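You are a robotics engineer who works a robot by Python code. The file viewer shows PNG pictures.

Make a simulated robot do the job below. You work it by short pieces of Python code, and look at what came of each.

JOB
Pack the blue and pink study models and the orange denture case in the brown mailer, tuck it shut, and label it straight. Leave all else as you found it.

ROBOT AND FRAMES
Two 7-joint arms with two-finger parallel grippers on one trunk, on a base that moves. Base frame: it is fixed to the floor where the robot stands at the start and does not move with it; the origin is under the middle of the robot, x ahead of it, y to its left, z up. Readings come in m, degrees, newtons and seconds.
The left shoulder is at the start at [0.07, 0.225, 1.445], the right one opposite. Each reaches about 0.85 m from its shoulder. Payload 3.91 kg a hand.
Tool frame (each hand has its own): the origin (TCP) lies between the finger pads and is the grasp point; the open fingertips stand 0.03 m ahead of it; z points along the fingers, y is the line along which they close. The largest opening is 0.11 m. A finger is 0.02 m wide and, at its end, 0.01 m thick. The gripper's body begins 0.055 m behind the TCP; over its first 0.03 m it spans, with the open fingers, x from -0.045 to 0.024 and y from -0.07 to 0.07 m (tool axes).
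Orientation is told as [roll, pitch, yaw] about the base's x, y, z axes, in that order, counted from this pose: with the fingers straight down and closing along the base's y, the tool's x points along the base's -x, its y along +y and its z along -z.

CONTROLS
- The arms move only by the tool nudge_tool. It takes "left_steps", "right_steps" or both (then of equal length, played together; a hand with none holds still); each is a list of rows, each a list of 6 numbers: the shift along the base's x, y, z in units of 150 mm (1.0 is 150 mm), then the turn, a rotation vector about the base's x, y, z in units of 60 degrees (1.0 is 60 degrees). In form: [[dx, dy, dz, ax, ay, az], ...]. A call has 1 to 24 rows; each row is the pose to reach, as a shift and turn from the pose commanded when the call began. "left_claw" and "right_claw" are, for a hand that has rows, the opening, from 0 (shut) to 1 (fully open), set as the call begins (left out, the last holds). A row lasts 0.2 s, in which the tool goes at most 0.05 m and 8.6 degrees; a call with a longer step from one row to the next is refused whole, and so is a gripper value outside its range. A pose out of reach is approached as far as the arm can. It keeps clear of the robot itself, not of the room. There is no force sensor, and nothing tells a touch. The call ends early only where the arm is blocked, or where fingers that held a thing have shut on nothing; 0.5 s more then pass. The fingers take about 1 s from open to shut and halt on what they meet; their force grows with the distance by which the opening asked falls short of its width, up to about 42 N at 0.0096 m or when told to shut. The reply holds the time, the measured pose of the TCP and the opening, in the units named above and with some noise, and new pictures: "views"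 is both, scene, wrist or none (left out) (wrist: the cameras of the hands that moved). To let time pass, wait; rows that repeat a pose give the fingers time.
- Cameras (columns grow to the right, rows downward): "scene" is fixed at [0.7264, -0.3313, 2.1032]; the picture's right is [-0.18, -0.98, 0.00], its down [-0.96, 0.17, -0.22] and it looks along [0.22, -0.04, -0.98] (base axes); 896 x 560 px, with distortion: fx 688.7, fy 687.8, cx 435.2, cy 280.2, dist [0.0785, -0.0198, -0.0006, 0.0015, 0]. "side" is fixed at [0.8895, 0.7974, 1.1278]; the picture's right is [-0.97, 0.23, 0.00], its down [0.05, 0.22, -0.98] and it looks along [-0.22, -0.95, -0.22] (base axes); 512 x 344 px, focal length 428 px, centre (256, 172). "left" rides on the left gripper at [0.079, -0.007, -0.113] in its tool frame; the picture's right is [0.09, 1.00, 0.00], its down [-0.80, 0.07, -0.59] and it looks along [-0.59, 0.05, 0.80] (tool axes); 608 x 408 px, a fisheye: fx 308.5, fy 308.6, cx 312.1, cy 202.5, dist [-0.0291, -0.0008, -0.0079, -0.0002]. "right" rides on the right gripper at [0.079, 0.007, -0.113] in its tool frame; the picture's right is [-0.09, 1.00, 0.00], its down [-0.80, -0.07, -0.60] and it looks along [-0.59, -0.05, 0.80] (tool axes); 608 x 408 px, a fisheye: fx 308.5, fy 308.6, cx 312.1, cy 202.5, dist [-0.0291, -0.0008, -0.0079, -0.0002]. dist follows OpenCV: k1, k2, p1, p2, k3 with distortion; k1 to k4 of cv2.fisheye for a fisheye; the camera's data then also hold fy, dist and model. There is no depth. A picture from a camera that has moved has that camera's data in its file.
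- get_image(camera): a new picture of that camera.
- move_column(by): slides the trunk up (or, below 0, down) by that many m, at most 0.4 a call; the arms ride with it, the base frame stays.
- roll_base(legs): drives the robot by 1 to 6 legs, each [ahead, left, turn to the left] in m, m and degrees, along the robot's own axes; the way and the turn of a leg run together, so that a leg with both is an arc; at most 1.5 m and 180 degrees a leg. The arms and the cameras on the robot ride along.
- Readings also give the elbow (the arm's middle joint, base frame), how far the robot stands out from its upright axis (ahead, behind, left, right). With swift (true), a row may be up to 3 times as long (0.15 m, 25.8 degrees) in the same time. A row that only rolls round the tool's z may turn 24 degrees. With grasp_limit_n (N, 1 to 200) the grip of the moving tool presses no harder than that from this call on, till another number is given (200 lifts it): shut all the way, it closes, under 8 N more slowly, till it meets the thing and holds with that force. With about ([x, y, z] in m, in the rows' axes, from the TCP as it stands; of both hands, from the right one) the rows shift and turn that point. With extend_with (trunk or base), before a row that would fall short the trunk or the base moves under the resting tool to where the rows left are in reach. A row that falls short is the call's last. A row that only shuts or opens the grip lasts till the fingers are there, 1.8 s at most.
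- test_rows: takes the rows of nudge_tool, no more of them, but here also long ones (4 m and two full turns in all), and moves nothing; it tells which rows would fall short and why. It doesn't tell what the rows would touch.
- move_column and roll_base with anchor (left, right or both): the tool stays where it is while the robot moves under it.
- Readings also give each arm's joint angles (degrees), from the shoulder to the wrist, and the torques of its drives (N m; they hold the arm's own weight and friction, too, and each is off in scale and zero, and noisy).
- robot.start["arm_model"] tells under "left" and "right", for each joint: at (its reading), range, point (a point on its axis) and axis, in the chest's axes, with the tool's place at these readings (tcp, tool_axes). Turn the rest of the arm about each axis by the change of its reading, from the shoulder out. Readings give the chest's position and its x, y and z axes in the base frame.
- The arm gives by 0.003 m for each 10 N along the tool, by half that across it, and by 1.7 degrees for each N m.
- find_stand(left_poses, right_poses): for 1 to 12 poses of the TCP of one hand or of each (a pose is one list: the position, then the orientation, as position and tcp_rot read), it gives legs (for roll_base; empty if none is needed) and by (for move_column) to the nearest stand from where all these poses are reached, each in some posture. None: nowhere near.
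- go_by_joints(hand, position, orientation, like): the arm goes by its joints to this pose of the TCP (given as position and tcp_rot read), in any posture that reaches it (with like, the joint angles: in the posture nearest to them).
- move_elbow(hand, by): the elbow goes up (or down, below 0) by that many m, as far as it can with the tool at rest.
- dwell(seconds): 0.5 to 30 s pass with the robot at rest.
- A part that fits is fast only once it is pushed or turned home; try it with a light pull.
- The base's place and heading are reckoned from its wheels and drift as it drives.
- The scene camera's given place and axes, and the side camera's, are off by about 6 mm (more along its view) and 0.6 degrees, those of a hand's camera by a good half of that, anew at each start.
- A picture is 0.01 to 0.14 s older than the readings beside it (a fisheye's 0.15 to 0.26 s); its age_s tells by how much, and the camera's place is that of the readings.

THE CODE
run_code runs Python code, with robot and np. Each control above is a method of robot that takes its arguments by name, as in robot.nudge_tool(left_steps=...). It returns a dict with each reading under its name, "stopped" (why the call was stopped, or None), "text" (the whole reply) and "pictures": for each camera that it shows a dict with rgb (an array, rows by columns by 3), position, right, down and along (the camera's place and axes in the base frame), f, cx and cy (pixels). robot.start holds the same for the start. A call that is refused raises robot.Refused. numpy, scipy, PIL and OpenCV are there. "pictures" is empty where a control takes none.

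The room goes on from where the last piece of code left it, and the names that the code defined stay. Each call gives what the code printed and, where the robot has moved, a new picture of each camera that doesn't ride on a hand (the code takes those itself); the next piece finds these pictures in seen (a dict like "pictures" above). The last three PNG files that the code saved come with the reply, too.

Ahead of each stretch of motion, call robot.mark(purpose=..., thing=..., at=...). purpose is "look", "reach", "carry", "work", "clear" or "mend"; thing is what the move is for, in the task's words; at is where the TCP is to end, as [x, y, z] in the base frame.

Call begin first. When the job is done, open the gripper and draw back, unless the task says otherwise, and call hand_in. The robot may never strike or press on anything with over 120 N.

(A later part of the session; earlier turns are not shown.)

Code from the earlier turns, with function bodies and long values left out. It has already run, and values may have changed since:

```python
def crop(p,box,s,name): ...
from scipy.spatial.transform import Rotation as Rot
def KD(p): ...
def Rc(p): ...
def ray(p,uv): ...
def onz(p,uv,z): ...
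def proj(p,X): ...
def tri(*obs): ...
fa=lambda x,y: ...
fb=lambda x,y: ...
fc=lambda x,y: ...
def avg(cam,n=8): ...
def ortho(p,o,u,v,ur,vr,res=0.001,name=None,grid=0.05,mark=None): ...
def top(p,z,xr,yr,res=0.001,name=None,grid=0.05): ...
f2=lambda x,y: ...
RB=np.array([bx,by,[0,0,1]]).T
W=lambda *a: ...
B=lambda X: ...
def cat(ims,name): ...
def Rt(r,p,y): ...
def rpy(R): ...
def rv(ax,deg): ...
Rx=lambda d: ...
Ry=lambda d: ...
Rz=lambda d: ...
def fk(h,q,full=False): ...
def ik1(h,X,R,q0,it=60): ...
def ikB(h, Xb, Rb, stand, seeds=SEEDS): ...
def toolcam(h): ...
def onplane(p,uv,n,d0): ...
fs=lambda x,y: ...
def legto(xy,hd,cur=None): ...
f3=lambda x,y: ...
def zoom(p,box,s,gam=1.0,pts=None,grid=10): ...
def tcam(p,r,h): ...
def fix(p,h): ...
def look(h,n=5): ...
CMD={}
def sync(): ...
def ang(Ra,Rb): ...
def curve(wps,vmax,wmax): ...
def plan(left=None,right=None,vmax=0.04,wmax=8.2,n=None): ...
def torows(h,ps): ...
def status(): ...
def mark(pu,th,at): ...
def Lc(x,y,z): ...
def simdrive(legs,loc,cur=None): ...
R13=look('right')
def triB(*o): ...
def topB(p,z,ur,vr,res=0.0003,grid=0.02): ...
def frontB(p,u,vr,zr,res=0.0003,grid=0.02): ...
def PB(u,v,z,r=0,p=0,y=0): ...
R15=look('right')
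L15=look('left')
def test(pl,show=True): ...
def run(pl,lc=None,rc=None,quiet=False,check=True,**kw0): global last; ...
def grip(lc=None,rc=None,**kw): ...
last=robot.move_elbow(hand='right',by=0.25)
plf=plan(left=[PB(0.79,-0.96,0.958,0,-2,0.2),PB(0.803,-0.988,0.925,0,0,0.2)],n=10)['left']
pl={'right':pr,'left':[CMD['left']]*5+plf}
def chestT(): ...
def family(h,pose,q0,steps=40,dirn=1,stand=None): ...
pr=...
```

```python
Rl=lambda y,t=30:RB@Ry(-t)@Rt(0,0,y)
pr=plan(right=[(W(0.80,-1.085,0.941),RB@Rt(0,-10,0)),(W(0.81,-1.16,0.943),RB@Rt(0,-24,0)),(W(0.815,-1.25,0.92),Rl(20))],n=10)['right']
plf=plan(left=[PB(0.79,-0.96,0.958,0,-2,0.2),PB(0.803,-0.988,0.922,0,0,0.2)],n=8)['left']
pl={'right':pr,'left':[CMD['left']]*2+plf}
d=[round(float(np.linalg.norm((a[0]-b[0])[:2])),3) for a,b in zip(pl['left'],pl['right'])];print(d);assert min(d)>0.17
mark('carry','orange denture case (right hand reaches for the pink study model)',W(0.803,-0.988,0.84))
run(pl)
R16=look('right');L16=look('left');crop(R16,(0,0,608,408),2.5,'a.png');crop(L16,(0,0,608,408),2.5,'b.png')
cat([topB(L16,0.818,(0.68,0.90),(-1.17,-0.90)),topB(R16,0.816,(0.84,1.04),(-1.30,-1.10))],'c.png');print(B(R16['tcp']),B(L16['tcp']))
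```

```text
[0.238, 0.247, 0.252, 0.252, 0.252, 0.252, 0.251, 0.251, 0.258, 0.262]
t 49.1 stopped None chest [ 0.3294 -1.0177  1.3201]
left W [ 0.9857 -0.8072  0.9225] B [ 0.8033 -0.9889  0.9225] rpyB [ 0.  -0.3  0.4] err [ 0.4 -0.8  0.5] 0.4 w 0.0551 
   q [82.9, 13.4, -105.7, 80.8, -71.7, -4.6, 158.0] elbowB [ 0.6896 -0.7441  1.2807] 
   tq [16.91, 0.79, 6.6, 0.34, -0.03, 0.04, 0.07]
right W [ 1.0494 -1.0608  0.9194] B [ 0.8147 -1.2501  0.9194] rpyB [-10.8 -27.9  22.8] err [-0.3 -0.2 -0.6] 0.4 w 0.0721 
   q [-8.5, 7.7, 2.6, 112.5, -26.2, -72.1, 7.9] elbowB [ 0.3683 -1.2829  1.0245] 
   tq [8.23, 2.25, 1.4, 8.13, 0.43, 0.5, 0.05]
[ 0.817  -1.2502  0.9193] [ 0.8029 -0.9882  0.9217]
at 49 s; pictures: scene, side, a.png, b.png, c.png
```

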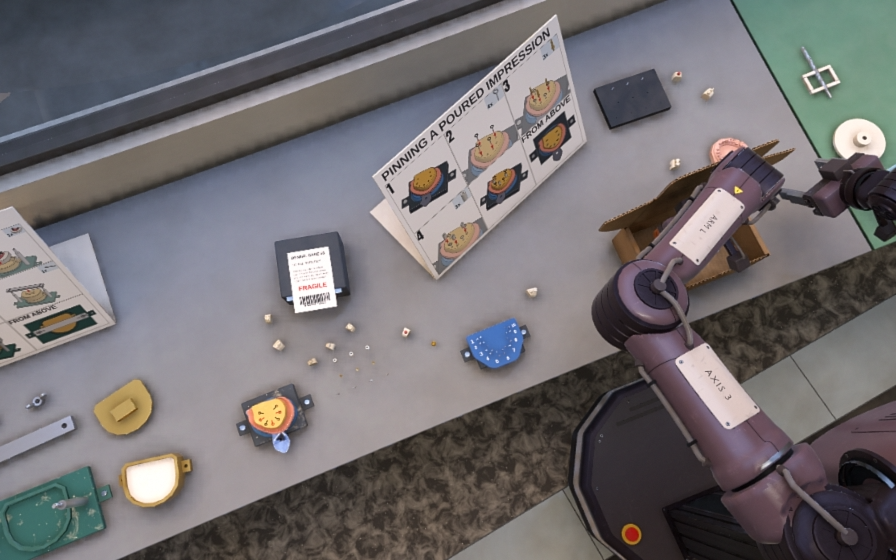

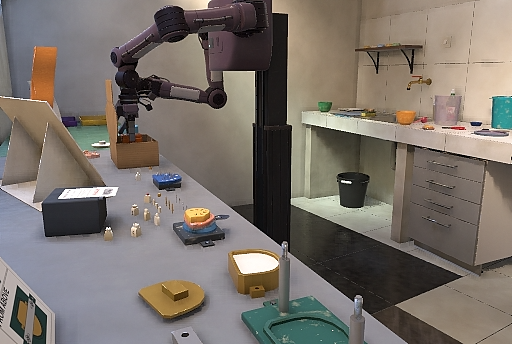

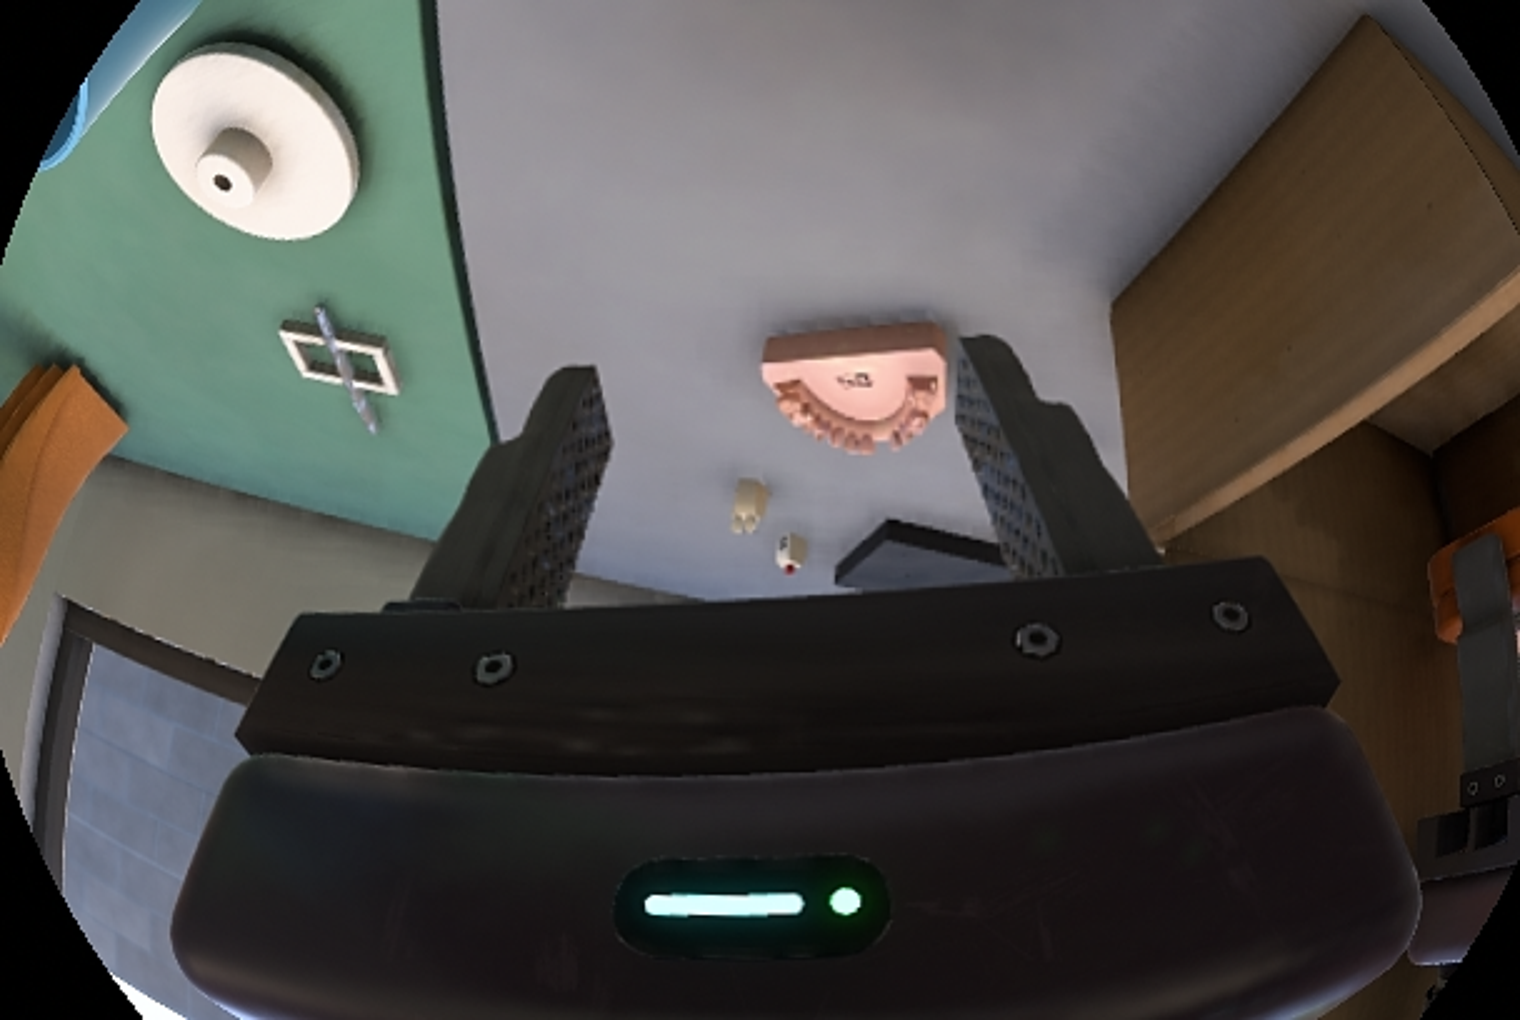

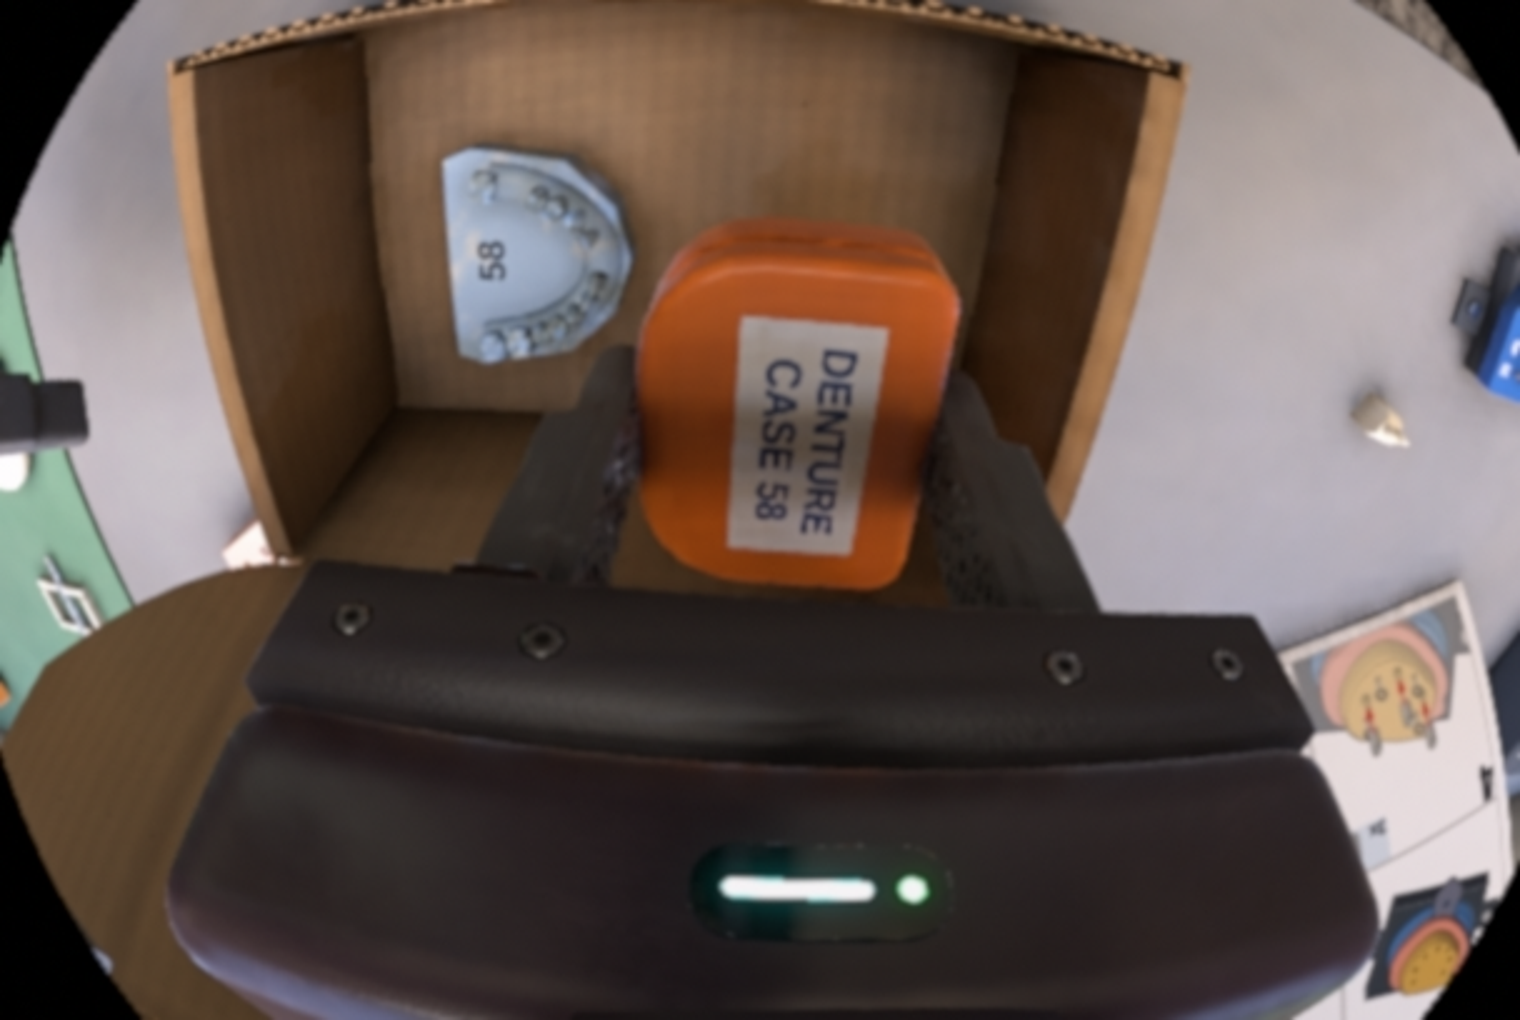

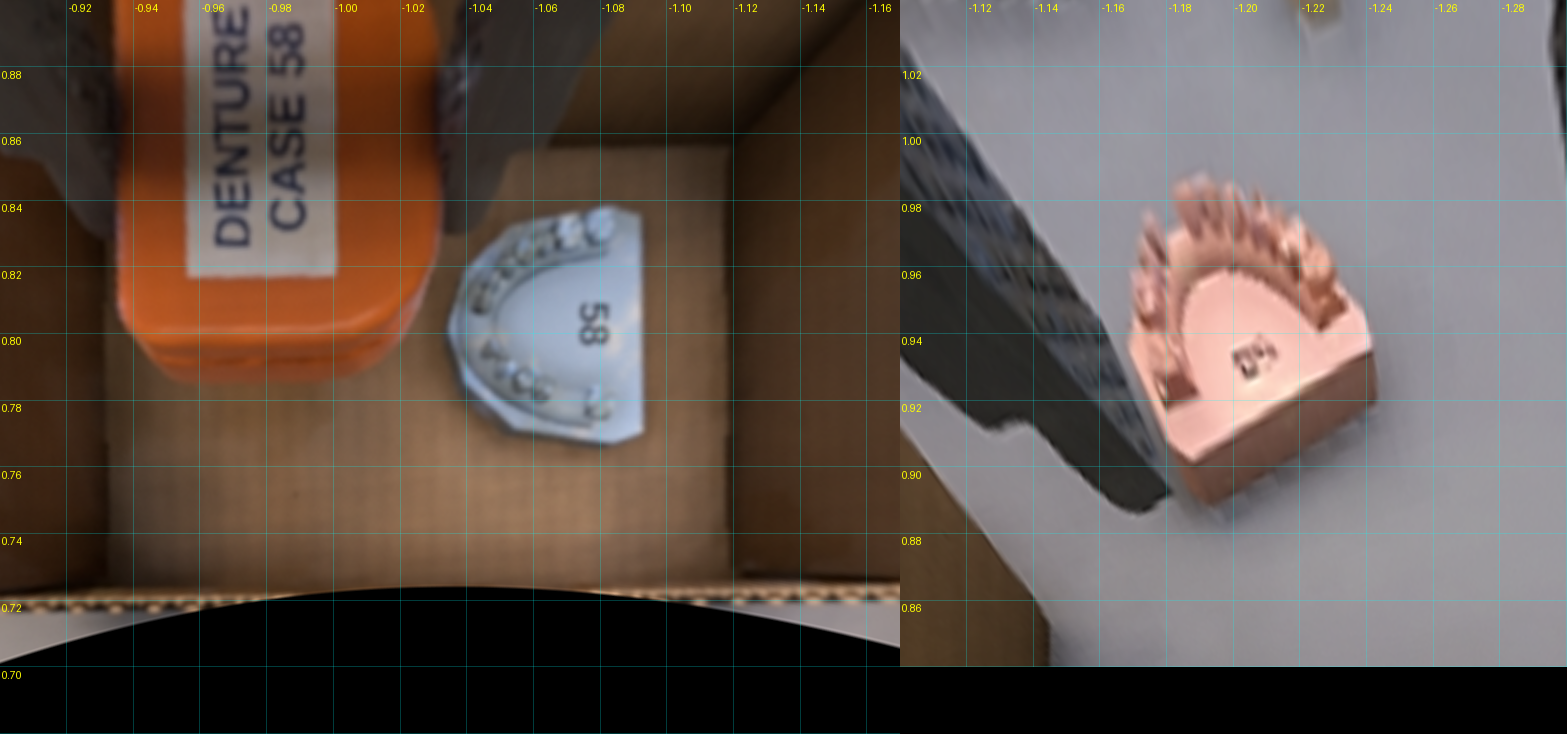

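```python
pl={'left':[PB(0.803,-0.987,z,0,0,0.2) for z in(0.910,0.888,0.866,0.852,0.844,0.840)]}
run(pl,quiet=True)
mark('clear','orange denture case',W(0.803,-0.987,0.93))
grip(lc=0.066)
mark('reach','pink study model',W(0.942,-1.20,0.833))
last=robot.move_elbow(hand='right',by=0.24);status()
pr=plan(right=[(W(0.835,-1.285,0.915),Rl(58,18)),(W(0.89,-1.29,0.91),Rl(95,6)),PB(0.937,-1.245,0.90,0,0,117),PB(0.9425,-1.201,0.885,0,0,120)])['right']
test({'right':pr+[PB(0.9425,-1.20,0.86,0,0,120),PB(0.9425,-1.20,0.833,0,0,120)]})
L17=look('left');crop(L17,(0,0,608,300),2,'a.png')
```

```text
t 51.4 stopped None chest [ 0.328  -1.0176  1.3186]
left W [ 0.985 -0.806  0.842] B [ 0.8028 -0.9876  0.842 ] rpyB [ 0.  -0.3  0.4] err [-0.1 -0.6  2. ] 0.4 w 0.0663 
   q [75.4, 9.3, -111.2, 70.4, -63.0, -6.5, 152.7] elbowB [ 0.6798 -0.7626  1.2367] 
   tq [16.63, 0.4, 5.68, 0.33, -0.05, 0.09, 0.04]
right W [ 1.0495 -1.061   0.9194] B [ 0.8147 -1.2504  0.9194] rpyB [-10.8 -27.9  22.8] err [-0.2 -0.4 -0.6] 0.4 w 0.0721 
   q [-8.5, 7.6, 2.8, 112.6, -26.3, -72.3, 7.9] elbowB [ 0.3714 -1.2793  1.0236] 
   tq [7.7, 1.87, 1.63, 8.31, 0.35, 0.42, 0.02]
t 54.3 stopped None chest [ 0.3294 -1.0186  1.3195]
left W [ 0.9851 -0.8063  0.842 ] B [ 0.8029 -0.9879  0.842 ] rpyB [ 0.1 -0.3  0.4] err [ 0.  -0.9  2. ] 0.4 w 0.0663 
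   q [75.3, 9.4, -111.3, 70.6, -62.9, -6.6, 152.7] elbowB [ 0.6808 -0.7625  1.2369] 
   tq [16.46, -0.1, 5.66, 0.58, -0.03, 0.05, 0.06]
right W [ 1.0495 -1.0612  0.9196] B [ 0.8147 -1.2506  0.9196] rpyB [-10.8 -27.9  22.8] err [-0.2 -0.6 -0.4] 0.4 w 0.0721 
   q [54.2, 61.6, -81.4, 111.2, -44.7, -42.0, 98.9] elbowB [ 0.5246 -1.4957  1.2301] 
   tq [12.02, 4.79, 8.67, 2.56, 0.89, -0.12, -0.03]
17 rows: every row is in reach
at 54 s; pictures: scene, side, a.png
```

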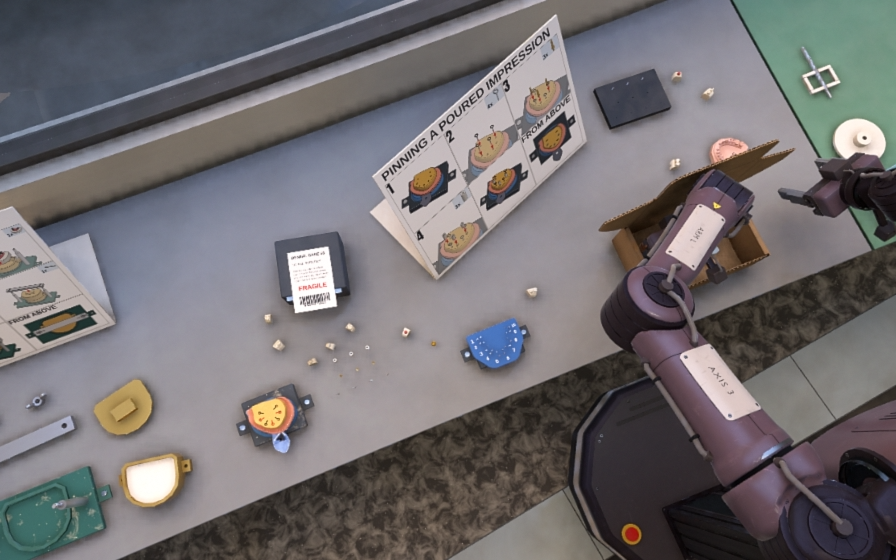

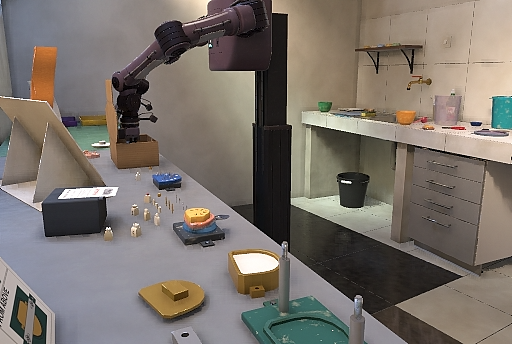

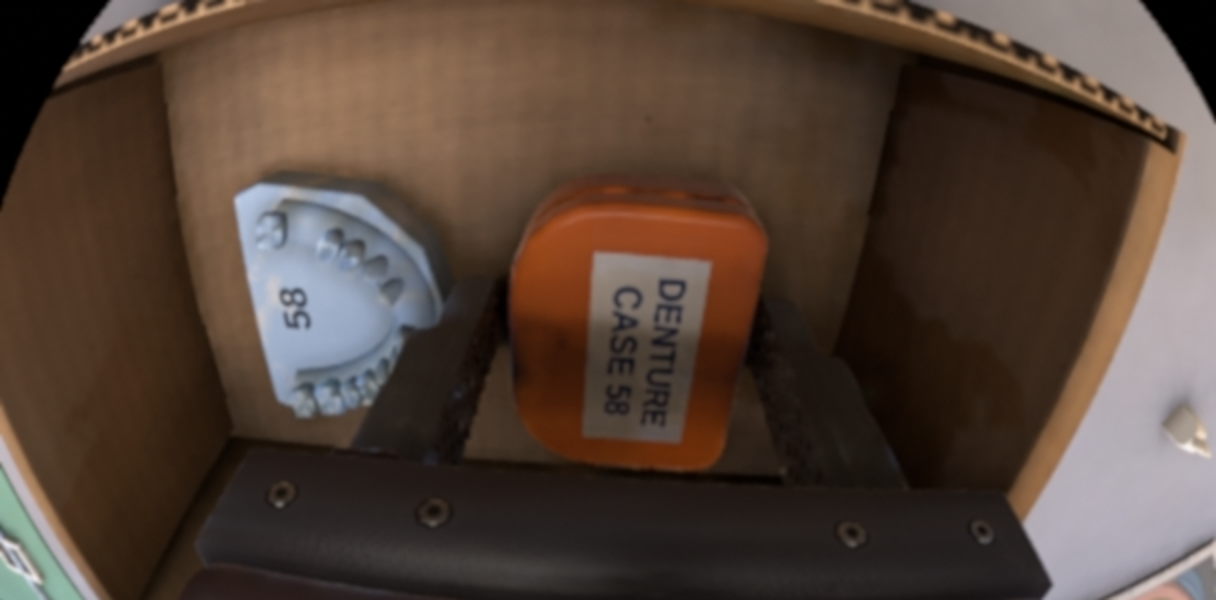

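```python
def boxpts(x,y,z,st=0.006):
    g=[np.linspace(a,b,max(2,int(abs(b-a)/st)+2)) for a,b in(x,y,z)];G=np.stack(np.meshgrid(*g,indexing='ij'),-1)
    m=np.ones(G.shape[:3],bool);m[1:-1,1:-1,1:-1]=False;return G[m]
def cylpts(r,z0,z1): return np.array([[r*np.cos(a),r*np.sin(a),z] for a in np.linspace(0,6.28,30) for z in np.linspace(z0,z1,10)])
def sphpts(r,c):
    v=np.random.RandomState(0).randn(400,3);return c+r*v/np.linalg.norm(v,axis=1)[:,None]
BODY={h:{'body':np.r_[boxpts((-.024,.024),(-.058,.058),(-.103,-.056)),boxpts((-.046,-.024),(-.02,.02),(-.098,-.057))],
 'wrist':np.r_[cylpts(.046,-.15,-.103),sphpts(.058,np.array([0,0,-.19]))],'cam':boxpts((.045,.104),(-.024,.024),(-.146,-.10))} for h in('left','right')}
def parts(h,w):
    d=dict(BODY[h])
    for n,s in(('f+',1),('f-',-1)): d[n]=np.r_[boxpts((-.01,.01),(s*w/2,s*(w/2+.01)),(.003,.029),.003),boxpts((-.0105,.0105),(s*w/2,s*(w/2+.0165)),(-.056,.003),.004)]
    return d
BX=dict(u=0.8645,v=-1.0272,yaw=0.1,z=0.8915);LL=0.138;FF=0.077;HW=0.0962
WING=np.array([(0,.004),(.014,.005),(.034,.016),(.05,.03),(.075,.064),(.075,.103),(0,.133)])
def boxT(): return np.array([BX['u'],BX['v'],BX['z']]),Rz(BX['yaw'])
def lidaxes(th):
    o,Q=boxT();t=np.radians(th);return o,Q@np.array([-np.cos(t),0,np.sin(t)]),Q@np.array([-np.sin(t),0,-np.cos(t)]),Q@np.array([0,1.,0])   # hinge, along lid, inward normal, left
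rect=lambda a,b,c,d:np.array([(a,c),(b,c),(b,d),(a,d)])
def panels(th=90,wl=0,wr=0,fl=0):
    o,a,n,l=lidaxes(th);_,Q=boxT();f=Q@np.array([-1.,0,0]);z=np.array([0,0,1.]);c=lambda d:np.cos(np.radians(d));s=lambda d:np.sin(np.radians(d))
    return {'lid':(o,l,a,rect(-HW,HW,0,LL)),'flap':(o+a*LL,l,a*c(fl)+n*s(fl),rect(-.09,.09,0,FF)),'wl':(o+l*HW,l*c(wl)+n*s(wl),a,WING),'wr':(o-l*HW,-l*c(wr)+n*s(wr),a,WING),
      'back':(o,l,z,rect(-.108,.108,-.088,0)),'front':(o+f*.1415,l,z,rect(-.108,.108,-.088,-.001)),'sl':(o+l*.1068,f,z,rect(0,.142,-.088,-.001)),'sr':(o-l*.1068,f,z,rect(0,.142,-.088,-.001)),'sli':(o+l*.1012,f,z,rect(0,.142,-.088,-.001)),'sri':(o-l*.1012,f,z,rect(0,.142,-.088,-.001)),
      'table':(np.array([0,0,.8013]),np.array([1.,0,0]),np.array([0,1.,0]),rect(.66,1.27,-2,1))}
def pdist(X,pn):
    o,e1,e2,poly=pn;d=X-o;q=np.c_[d@e1,d@e2];hh=d@np.cross(e1,e2);ins=np.ones(len(X),bool);de=np.full(len(X),9.)
    for a,b in zip(poly,np.roll(poly,-1,0)):
        e=b-a;r=q-a;ins&=(e[0]*r[:,1]-e[1]*r[:,0])>=0;t=np.clip(r@e/(e@e),0,1);de=np.minimum(de,np.linalg.norm(r-t[:,None]*e,axis=1))
    return np.hypot(np.where(ins,0,de),hh).min()-0.0014
def cloud(h,pose,w): return {k:(pose[0]+v@pose[1].T)@RB for k,v in parts(h,w).items()}
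def clear(h,poses,w,states,lim=0.012,skip=()):
    out={}
    for i,ps in enumerate(poses):
        pn=panels(*(states[i] if isinstance(states,list) else states))
        for k,X in cloud(h,ps,w).items():
            for n,p in pn.items():
                if (k,n) in skip: continue
                d=pdist(X,p)
                if d<lim and d<out.get((k,n),(9,))[0]: out[(k,n)]=(round(float(d),4),i)
    print(h,'near:',out)
from scipy.spatial import cKDTree
def handgap(pl,wl,wr):
    n=len(list(pl.values())[0]);L=pl.get('left',[CMD['left']]*n);R=pl.get('right',[CMD['right']]*n)
    d=[cKDTree(np.vstack(list(cloud('left',a,wl).values()))).query(np.vstack(list(cloud('right',b,wr).values()))[::2])[0].min() for a,b in zip(L,R)];print('hand gap',round(min(d),3),'row',int(np.argmin(d)))
def wire(*st,names=None): return [np.array([W(o+e1*a+e2*b) for a,b in np.vstack([np.linspace(p,q,8) for p,q in zip(poly,np.roll(poly,-1,0))])]) for n,(o,e1,e2,poly) in panels(*st).items() if n in(names or('lid','flap','wl','wr','front'))]
pr=plan(right=[(W(0.835,-1.29,0.915),Rl(58,18)),(W(0.895,-1.295,0.91),Rl(95,6)),PB(0.941,-1.25,0.895,0,0,117),PB(0.9435,-1.203,0.875,0,0,120)],n=16)['right']
plf=plan(left=[PB(0.802,-0.987,0.915,0,0,0),PB(0.795,-0.955,0.955,0,-4,-6),PB(0.79,-0.85,0.98,0,-15,-35),PB(0.81,-0.79,1.0,0,-28,-70),PB(0.862,-0.79,1.01,0,-35,-90)],n=16)['left']
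clear('right',pr+[PB(0.9425,-1.20,0.833,0,0,120)],.074,(90,0,0,0),.02);clear('left',plf,.066,(90,0,0,0),.015)
pl={'left':plf,'right':pr};test(pl)
zoom(L16,(0,0,608,408),2.5,pts=wire(90,0,0,0,names=('lid','wr','front','sl','sr','sli','sri')),grid=0).save('a.png')
zoom(R15,(0,0,608,408),2.5,pts=wire(90,0,0,0,names=('lid','wl','front','sl','sr','sli','sri')),grid=0).save('b.png')
```

```text
right near: {('body', 'wr'): (0.0195, 15), ('f+', 'table'): (0.0013, 16), ('f-', 'table'): (0.0013, 16)}
left near: {('body', 'lid'): (0.0141, 0), ('wrist', 'lid'): (0.0058, 0), ('wrist', 'flap'): (0.0023, 0), ('f+', 'sli'): (0.0101, 0)}
16 rows: every row is in reach
at 54 s; pictures: scene, side, a.png, b.png
```

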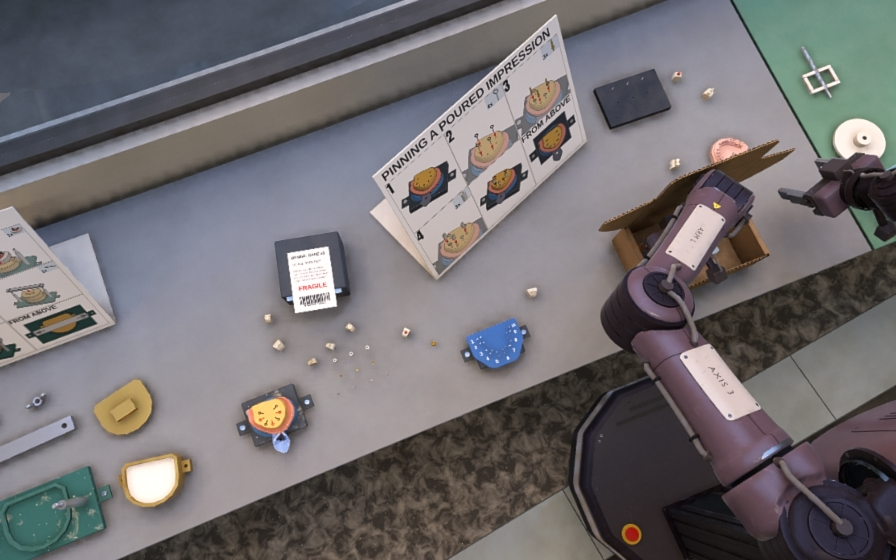

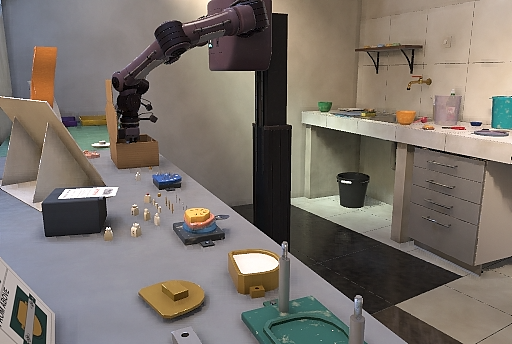

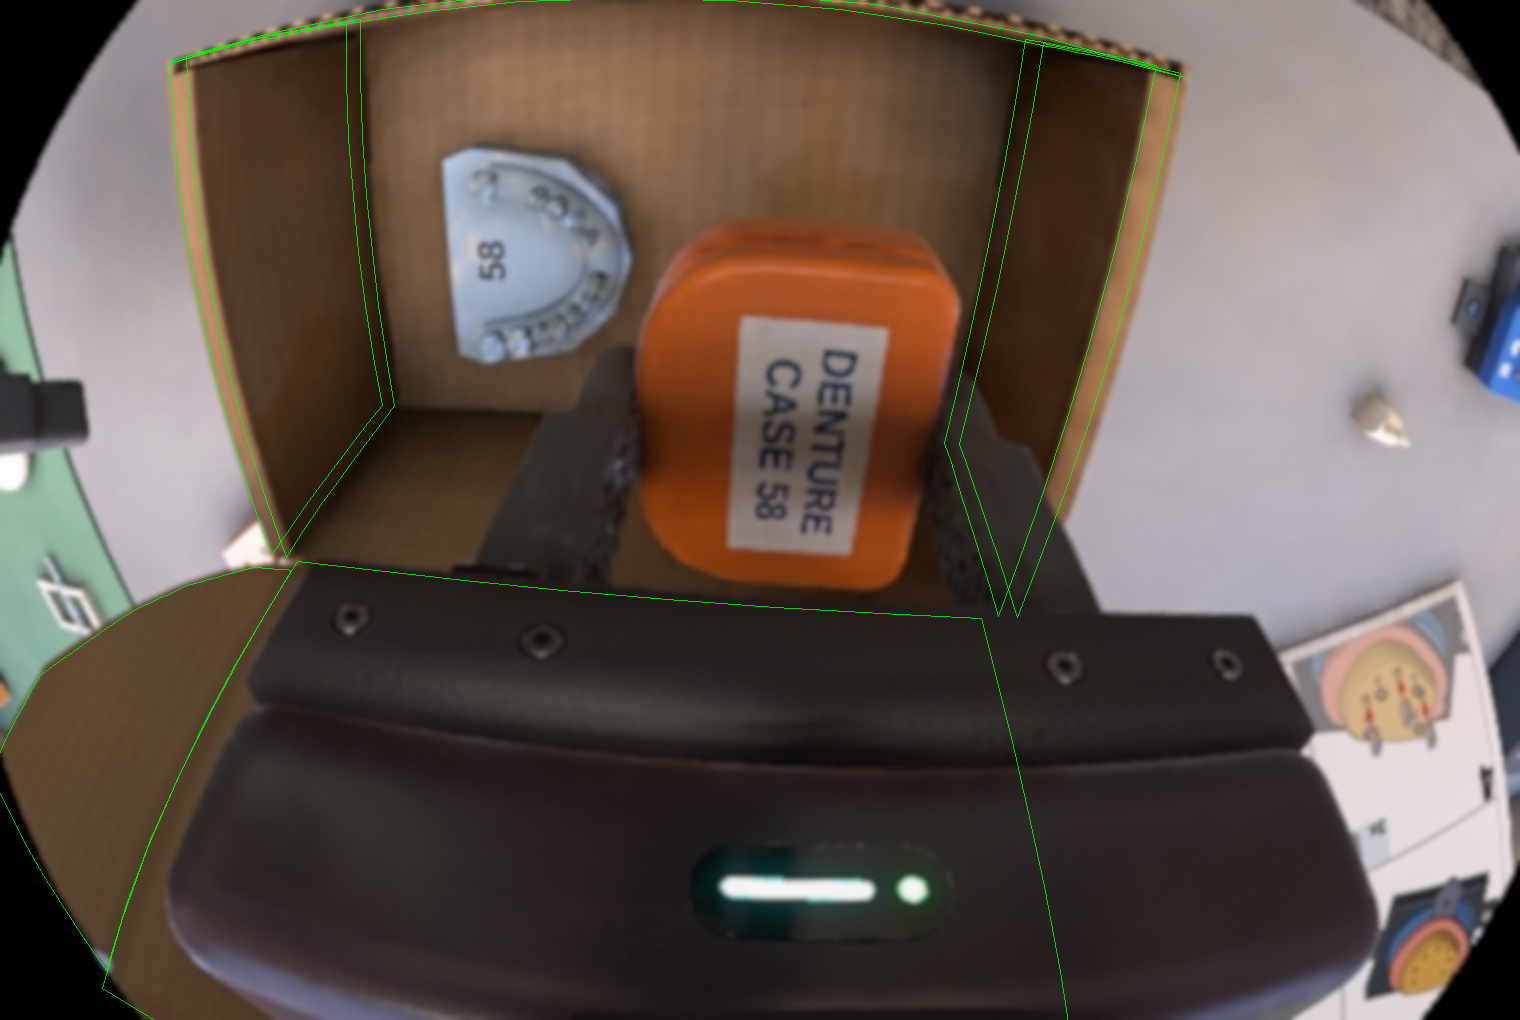

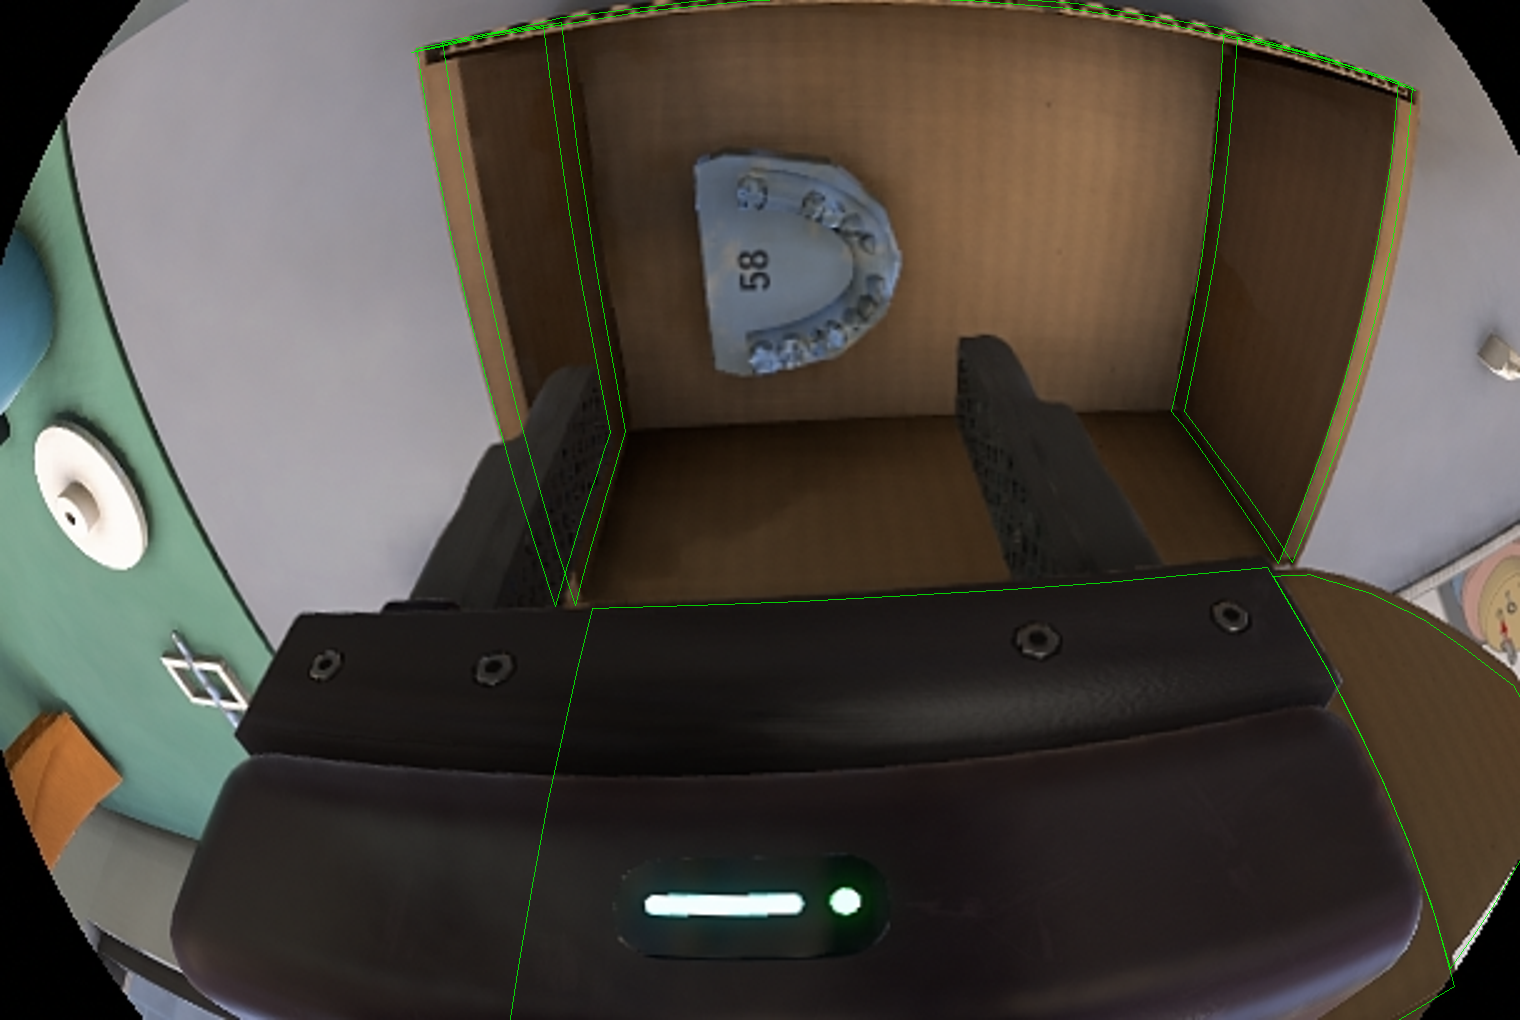

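```python
run(pl,rc=0.076)
R18=look('right');L18=look('left');crop(R18,(0,0,608,408),2.5,'a.png');zoom(L18,(0,0,608,408),2.5,pts=wire(90,0,0,0),grid=0).save('b.png')
topB(R18,0.815,(0.88,1.0),(-1.26,-1.14),0.0002,0.01).save('c.png');print(B(R18['tcp']),B(L18['tcp']))
```

```text
t 58.9 stopped None chest [ 0.3302 -1.0159  1.3191]
left W [ 1.0022 -0.6002  1.0098] B [ 0.861  -0.7895  1.0098] rpyB [ -0.1 -35.3 -89.9] err [-1.   0.3 -0.2] 0.3 w 0.0663 
   q [96.6, 53.9, -115.8, 85.0, -48.5, 34.6, 38.8] elbowB [ 0.5867 -0.5616  1.3338] 
   tq [14.7, -0.61, 7.0, -1.31, 0.6, 0.51, 0.07]
right W [ 1.1655 -0.987   0.8736] B [ 0.9432 -1.2012  0.8736] rpyB [  0.3   0.3 120. ] err [-0.6  1.7 -1.4] 0.4 w 0.0763 
   q [74.4, 11.4, -99.2, 32.5, -70.5, 1.5, -7.4] elbowB [ 0.6792 -1.2819  1.2377] 
   tq [21.39, -0.47, 4.37, -1.05, -0.02, 0.08, -0.02]
[ 0.9435 -1.2031  0.873 ] [ 0.8627 -0.7915  1.0104]
at 59 s; pictures: scene, side, a.png, b.png, c.png
```

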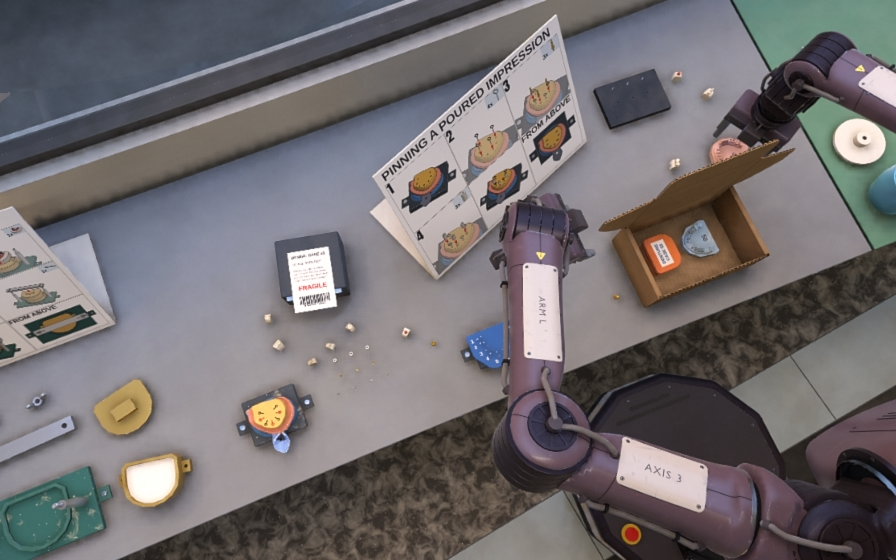

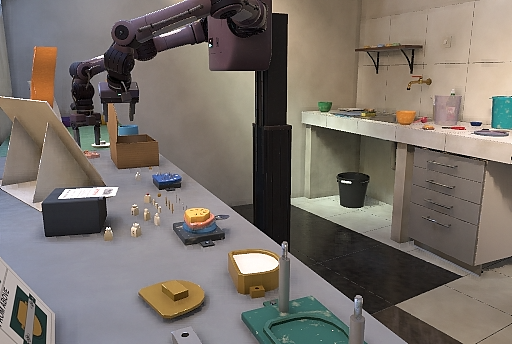

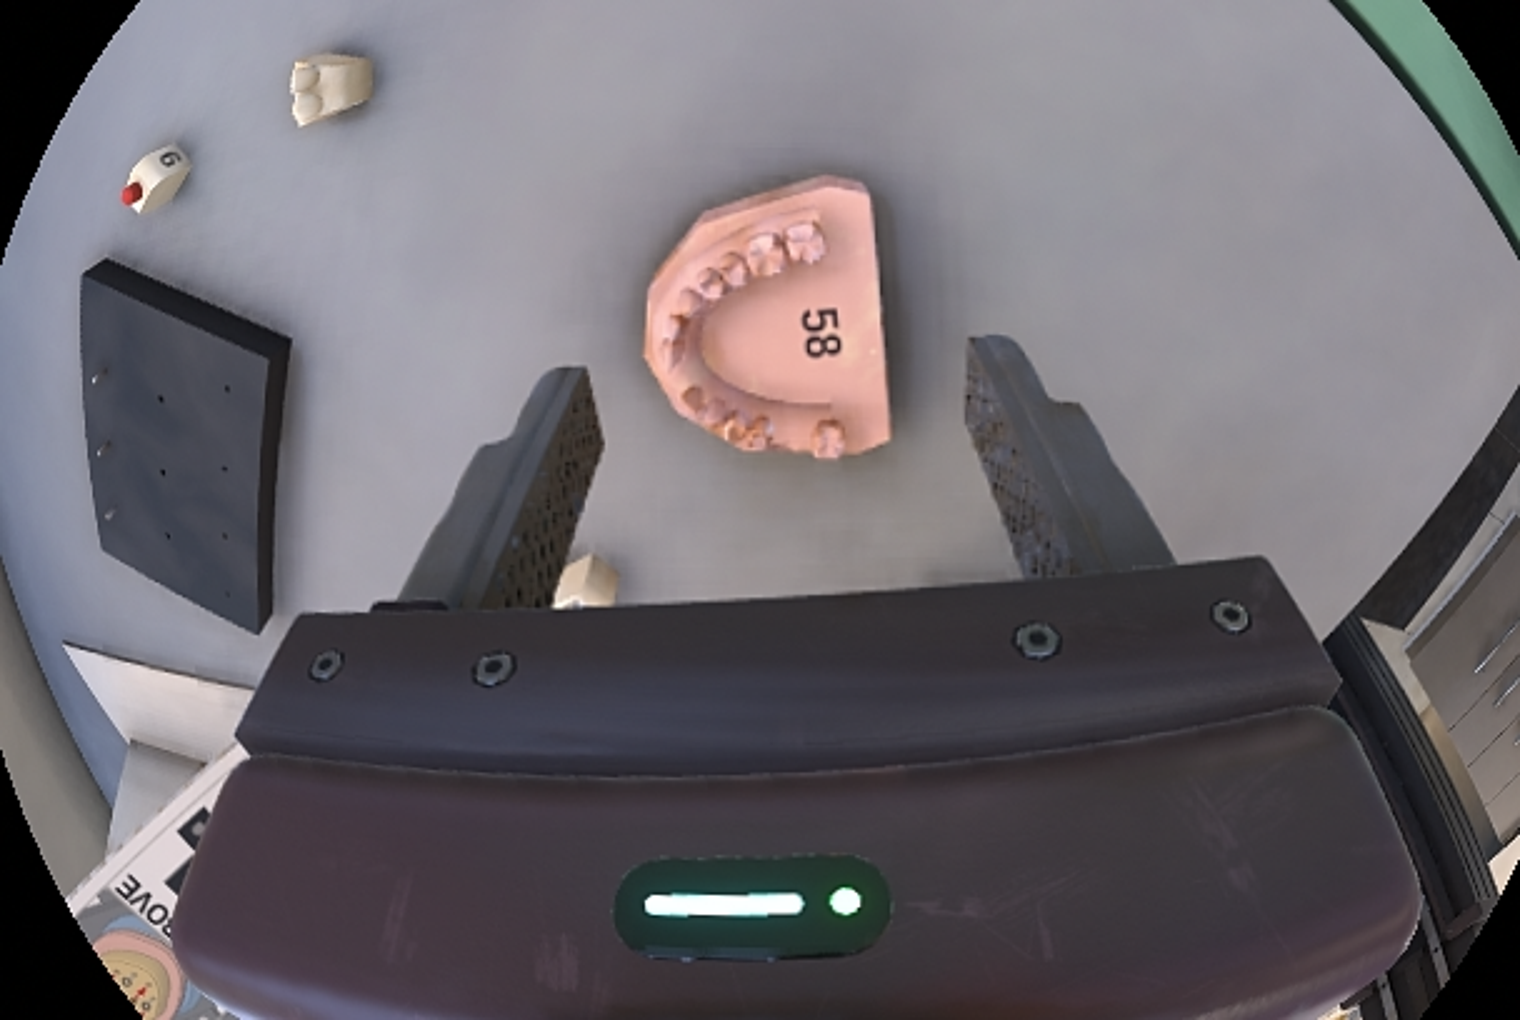

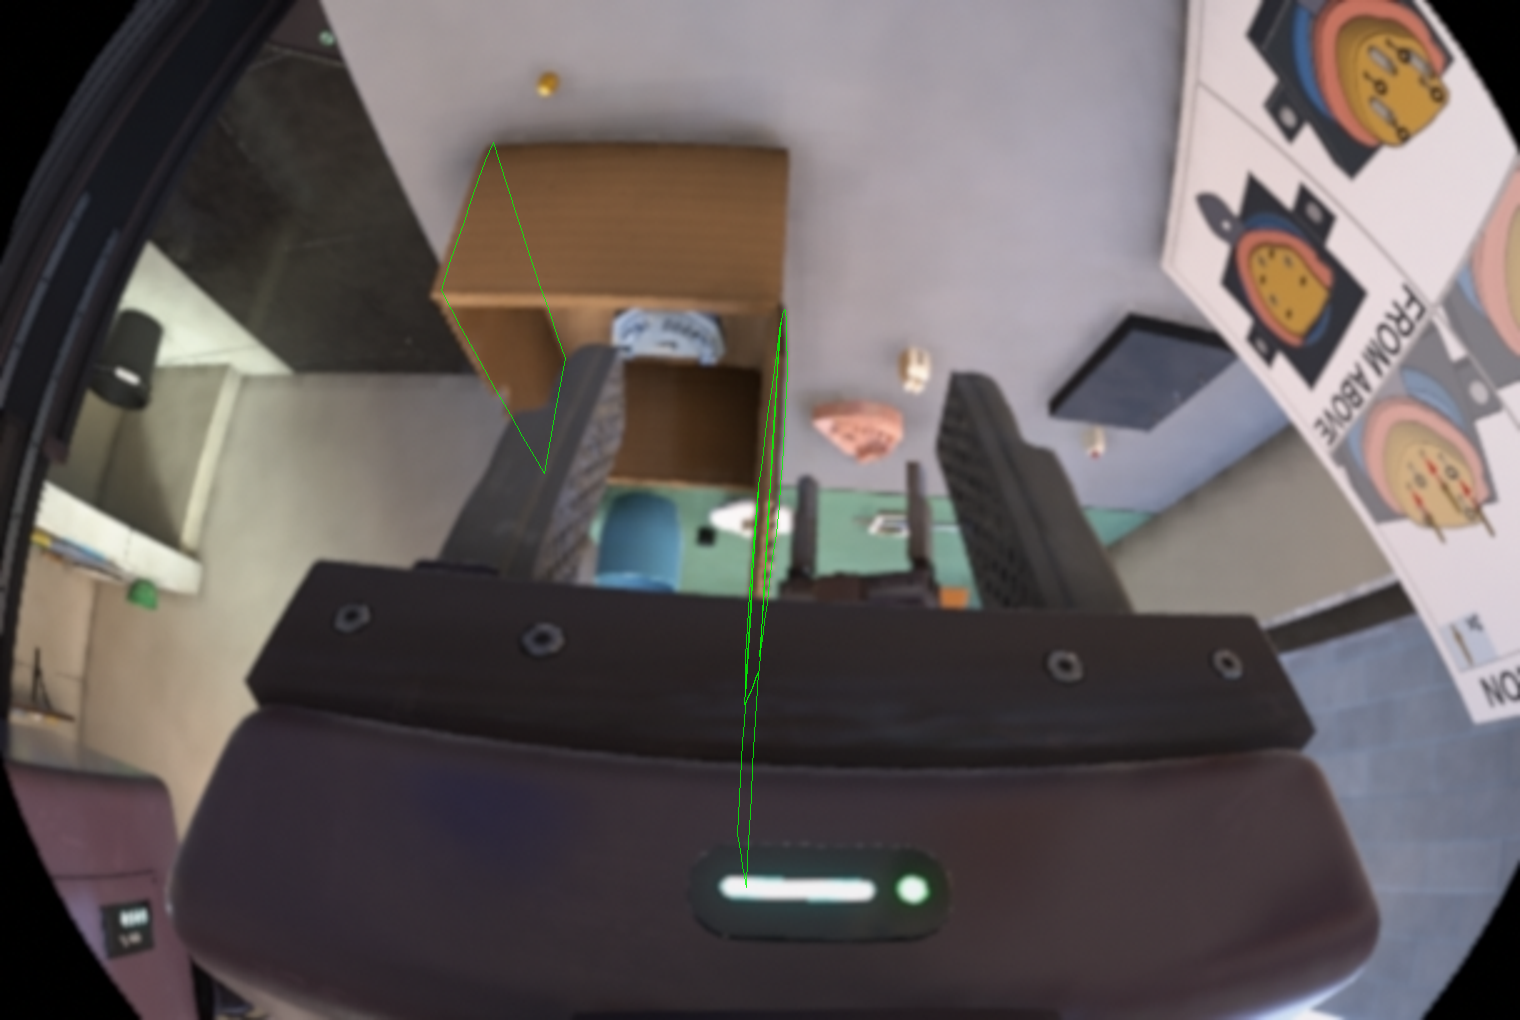

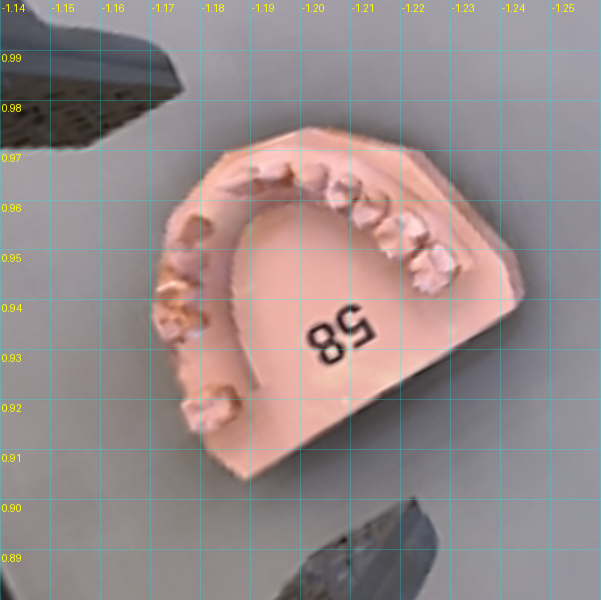

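```python
run({'right':[PB(0.9442,-1.2015,z,0,0,121.5) for z in(0.865,0.850,0.839,0.8342)]},quiet=True)
grip(rc=0,grasp_limit_n=28)
R19=look('right')
mark('carry','pink study model',W(0.803,-0.987,0.863))
run(plan(right=[PB(0.946,-1.207,0.865,0,0,121.5)],vmax=0.02))
R20=look('right')
cat([zoom(R19,(160,40,460,260),3,grid=20),zoom(R20,(160,40,460,260),3,grid=20)],'a.png')
pr=plan(right=[PB(0.941,-1.25,0.895,0,0,115),PB(0.89,-1.295,0.915,0,0,90),PB(0.81,-1.275,0.935,0,0,58),PB(0.785,-1.16,0.953,0,0,25),PB(0.795,-1.03,0.953,0,0,4),PB(0.802,-0.989,0.925,0,0,0)])['right']
clear('right',pr,.058,(90,0,0,0),.02);pl={'right':pr};test({'right':pr+[PB(0.803,-0.987,0.863,0,0,0)]});handgap(pl,.066,.058)
# case height from the left camera: label is 51 mm long
for z in (0.829,0.832,0.835):
    q=[B(onz(L17,(x/2-.5,y/2-.5),z)) for x,y in[(593,251),(712,262),(681,442),(583,438)]];print(z,np.mean(q,0),[round(np.linalg.norm(q[i]-q[i-1]),4) for i in range(4)])
```

```text
t 61.5 stopped None chest [ 0.3303 -1.0149  1.3192]
left W [ 1.002  -0.6005  1.0099] B [ 0.8608 -0.7897  1.0099] rpyB [ -0.1 -35.3 -89.9] err [-1.2  0.  -0.1] 0.3 w 0.0663 
   q [96.5, 53.9, -115.7, 85.1, -48.5, 34.5, 38.9] elbowB [ 0.5839 -0.5611  1.3328] 
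   tq [14.98, -0.49, 7.04, -1.23, 0.64, 0.54, 0.05]
right W [ 1.1678 -0.9849  0.8318] B [ 0.9459 -1.1996  0.8318] rpyB [  0.4   0.2 121.5] err [ 1.3  2.2 -2.4] 0.4 w 0.0584 
   q [70.0, -1.3, -118.1, 11.8, -63.1, 20.6, -8.2] elbowB [ 0.6712 -1.2164  1.209 ] 
   tq [20.88, -0.12, 1.93, -3.51, 0.17, -0.1, 0.01]
t 62.6 stopped None chest [ 0.3307 -1.0151  1.3191]
left W [ 1.0023 -0.6005  1.0097] B [ 0.8611 -0.7898  1.0097] rpyB [ -0.1 -35.3 -89.9] err [-0.9  0.  -0.3] 0.3 w 0.0663 
   q [96.5, 54.0, -115.7, 85.1, -48.5, 34.6, 38.9] elbowB [ 0.5862 -0.5622  1.3333] 
   tq [14.73, -0.42, 7.12, -1.14, 0.6, 0.49, 0.03]
right W [ 1.1702 -0.9913  0.8648] B [ 0.947  -1.2064  0.8648] rpyB [  0.2   0.1 121.5] err [ 0.8  0.8 -0.2] 0.2 w 0.0584 
   q [75.4, 9.5, -108.1, 30.5, -66.7, 9.5, -6.2] elbowB [ 0.6812 -1.2713  1.2394] 
   tq [21.77, -0.25, 3.9, -2.35, 0.02, 0.07, -0.02]
right near: {('body', 'lid'): (0.015, 17), ('body', 'flap'): (0.0162, 17), ('wrist', 'flap'): (0.004, 17), ('wrist', 'lid'): (0.0153, 17)}
19 rows: every row is in reach
hand gap 0.116 row 17
0.829 [ 0.8021 -0.9866  0.829 ] [np.float64(0.051), np.float64(0.0254), np.float64(0.0501), np.float64(0.0252)]
0.832 [ 0.8003 -0.9869  0.832 ] [np.float64(0.0498), np.float64(0.0248), np.float64(0.0488), np.float64(0.0245)]
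0.835 [ 0.7984 -0.9872  0.835 ] [np.float64(0.0485), np.float64(0.0242), np.float64(0.0476), np.float64(0.0239)]
at 63 s; pictures: scene, side, a.png
```

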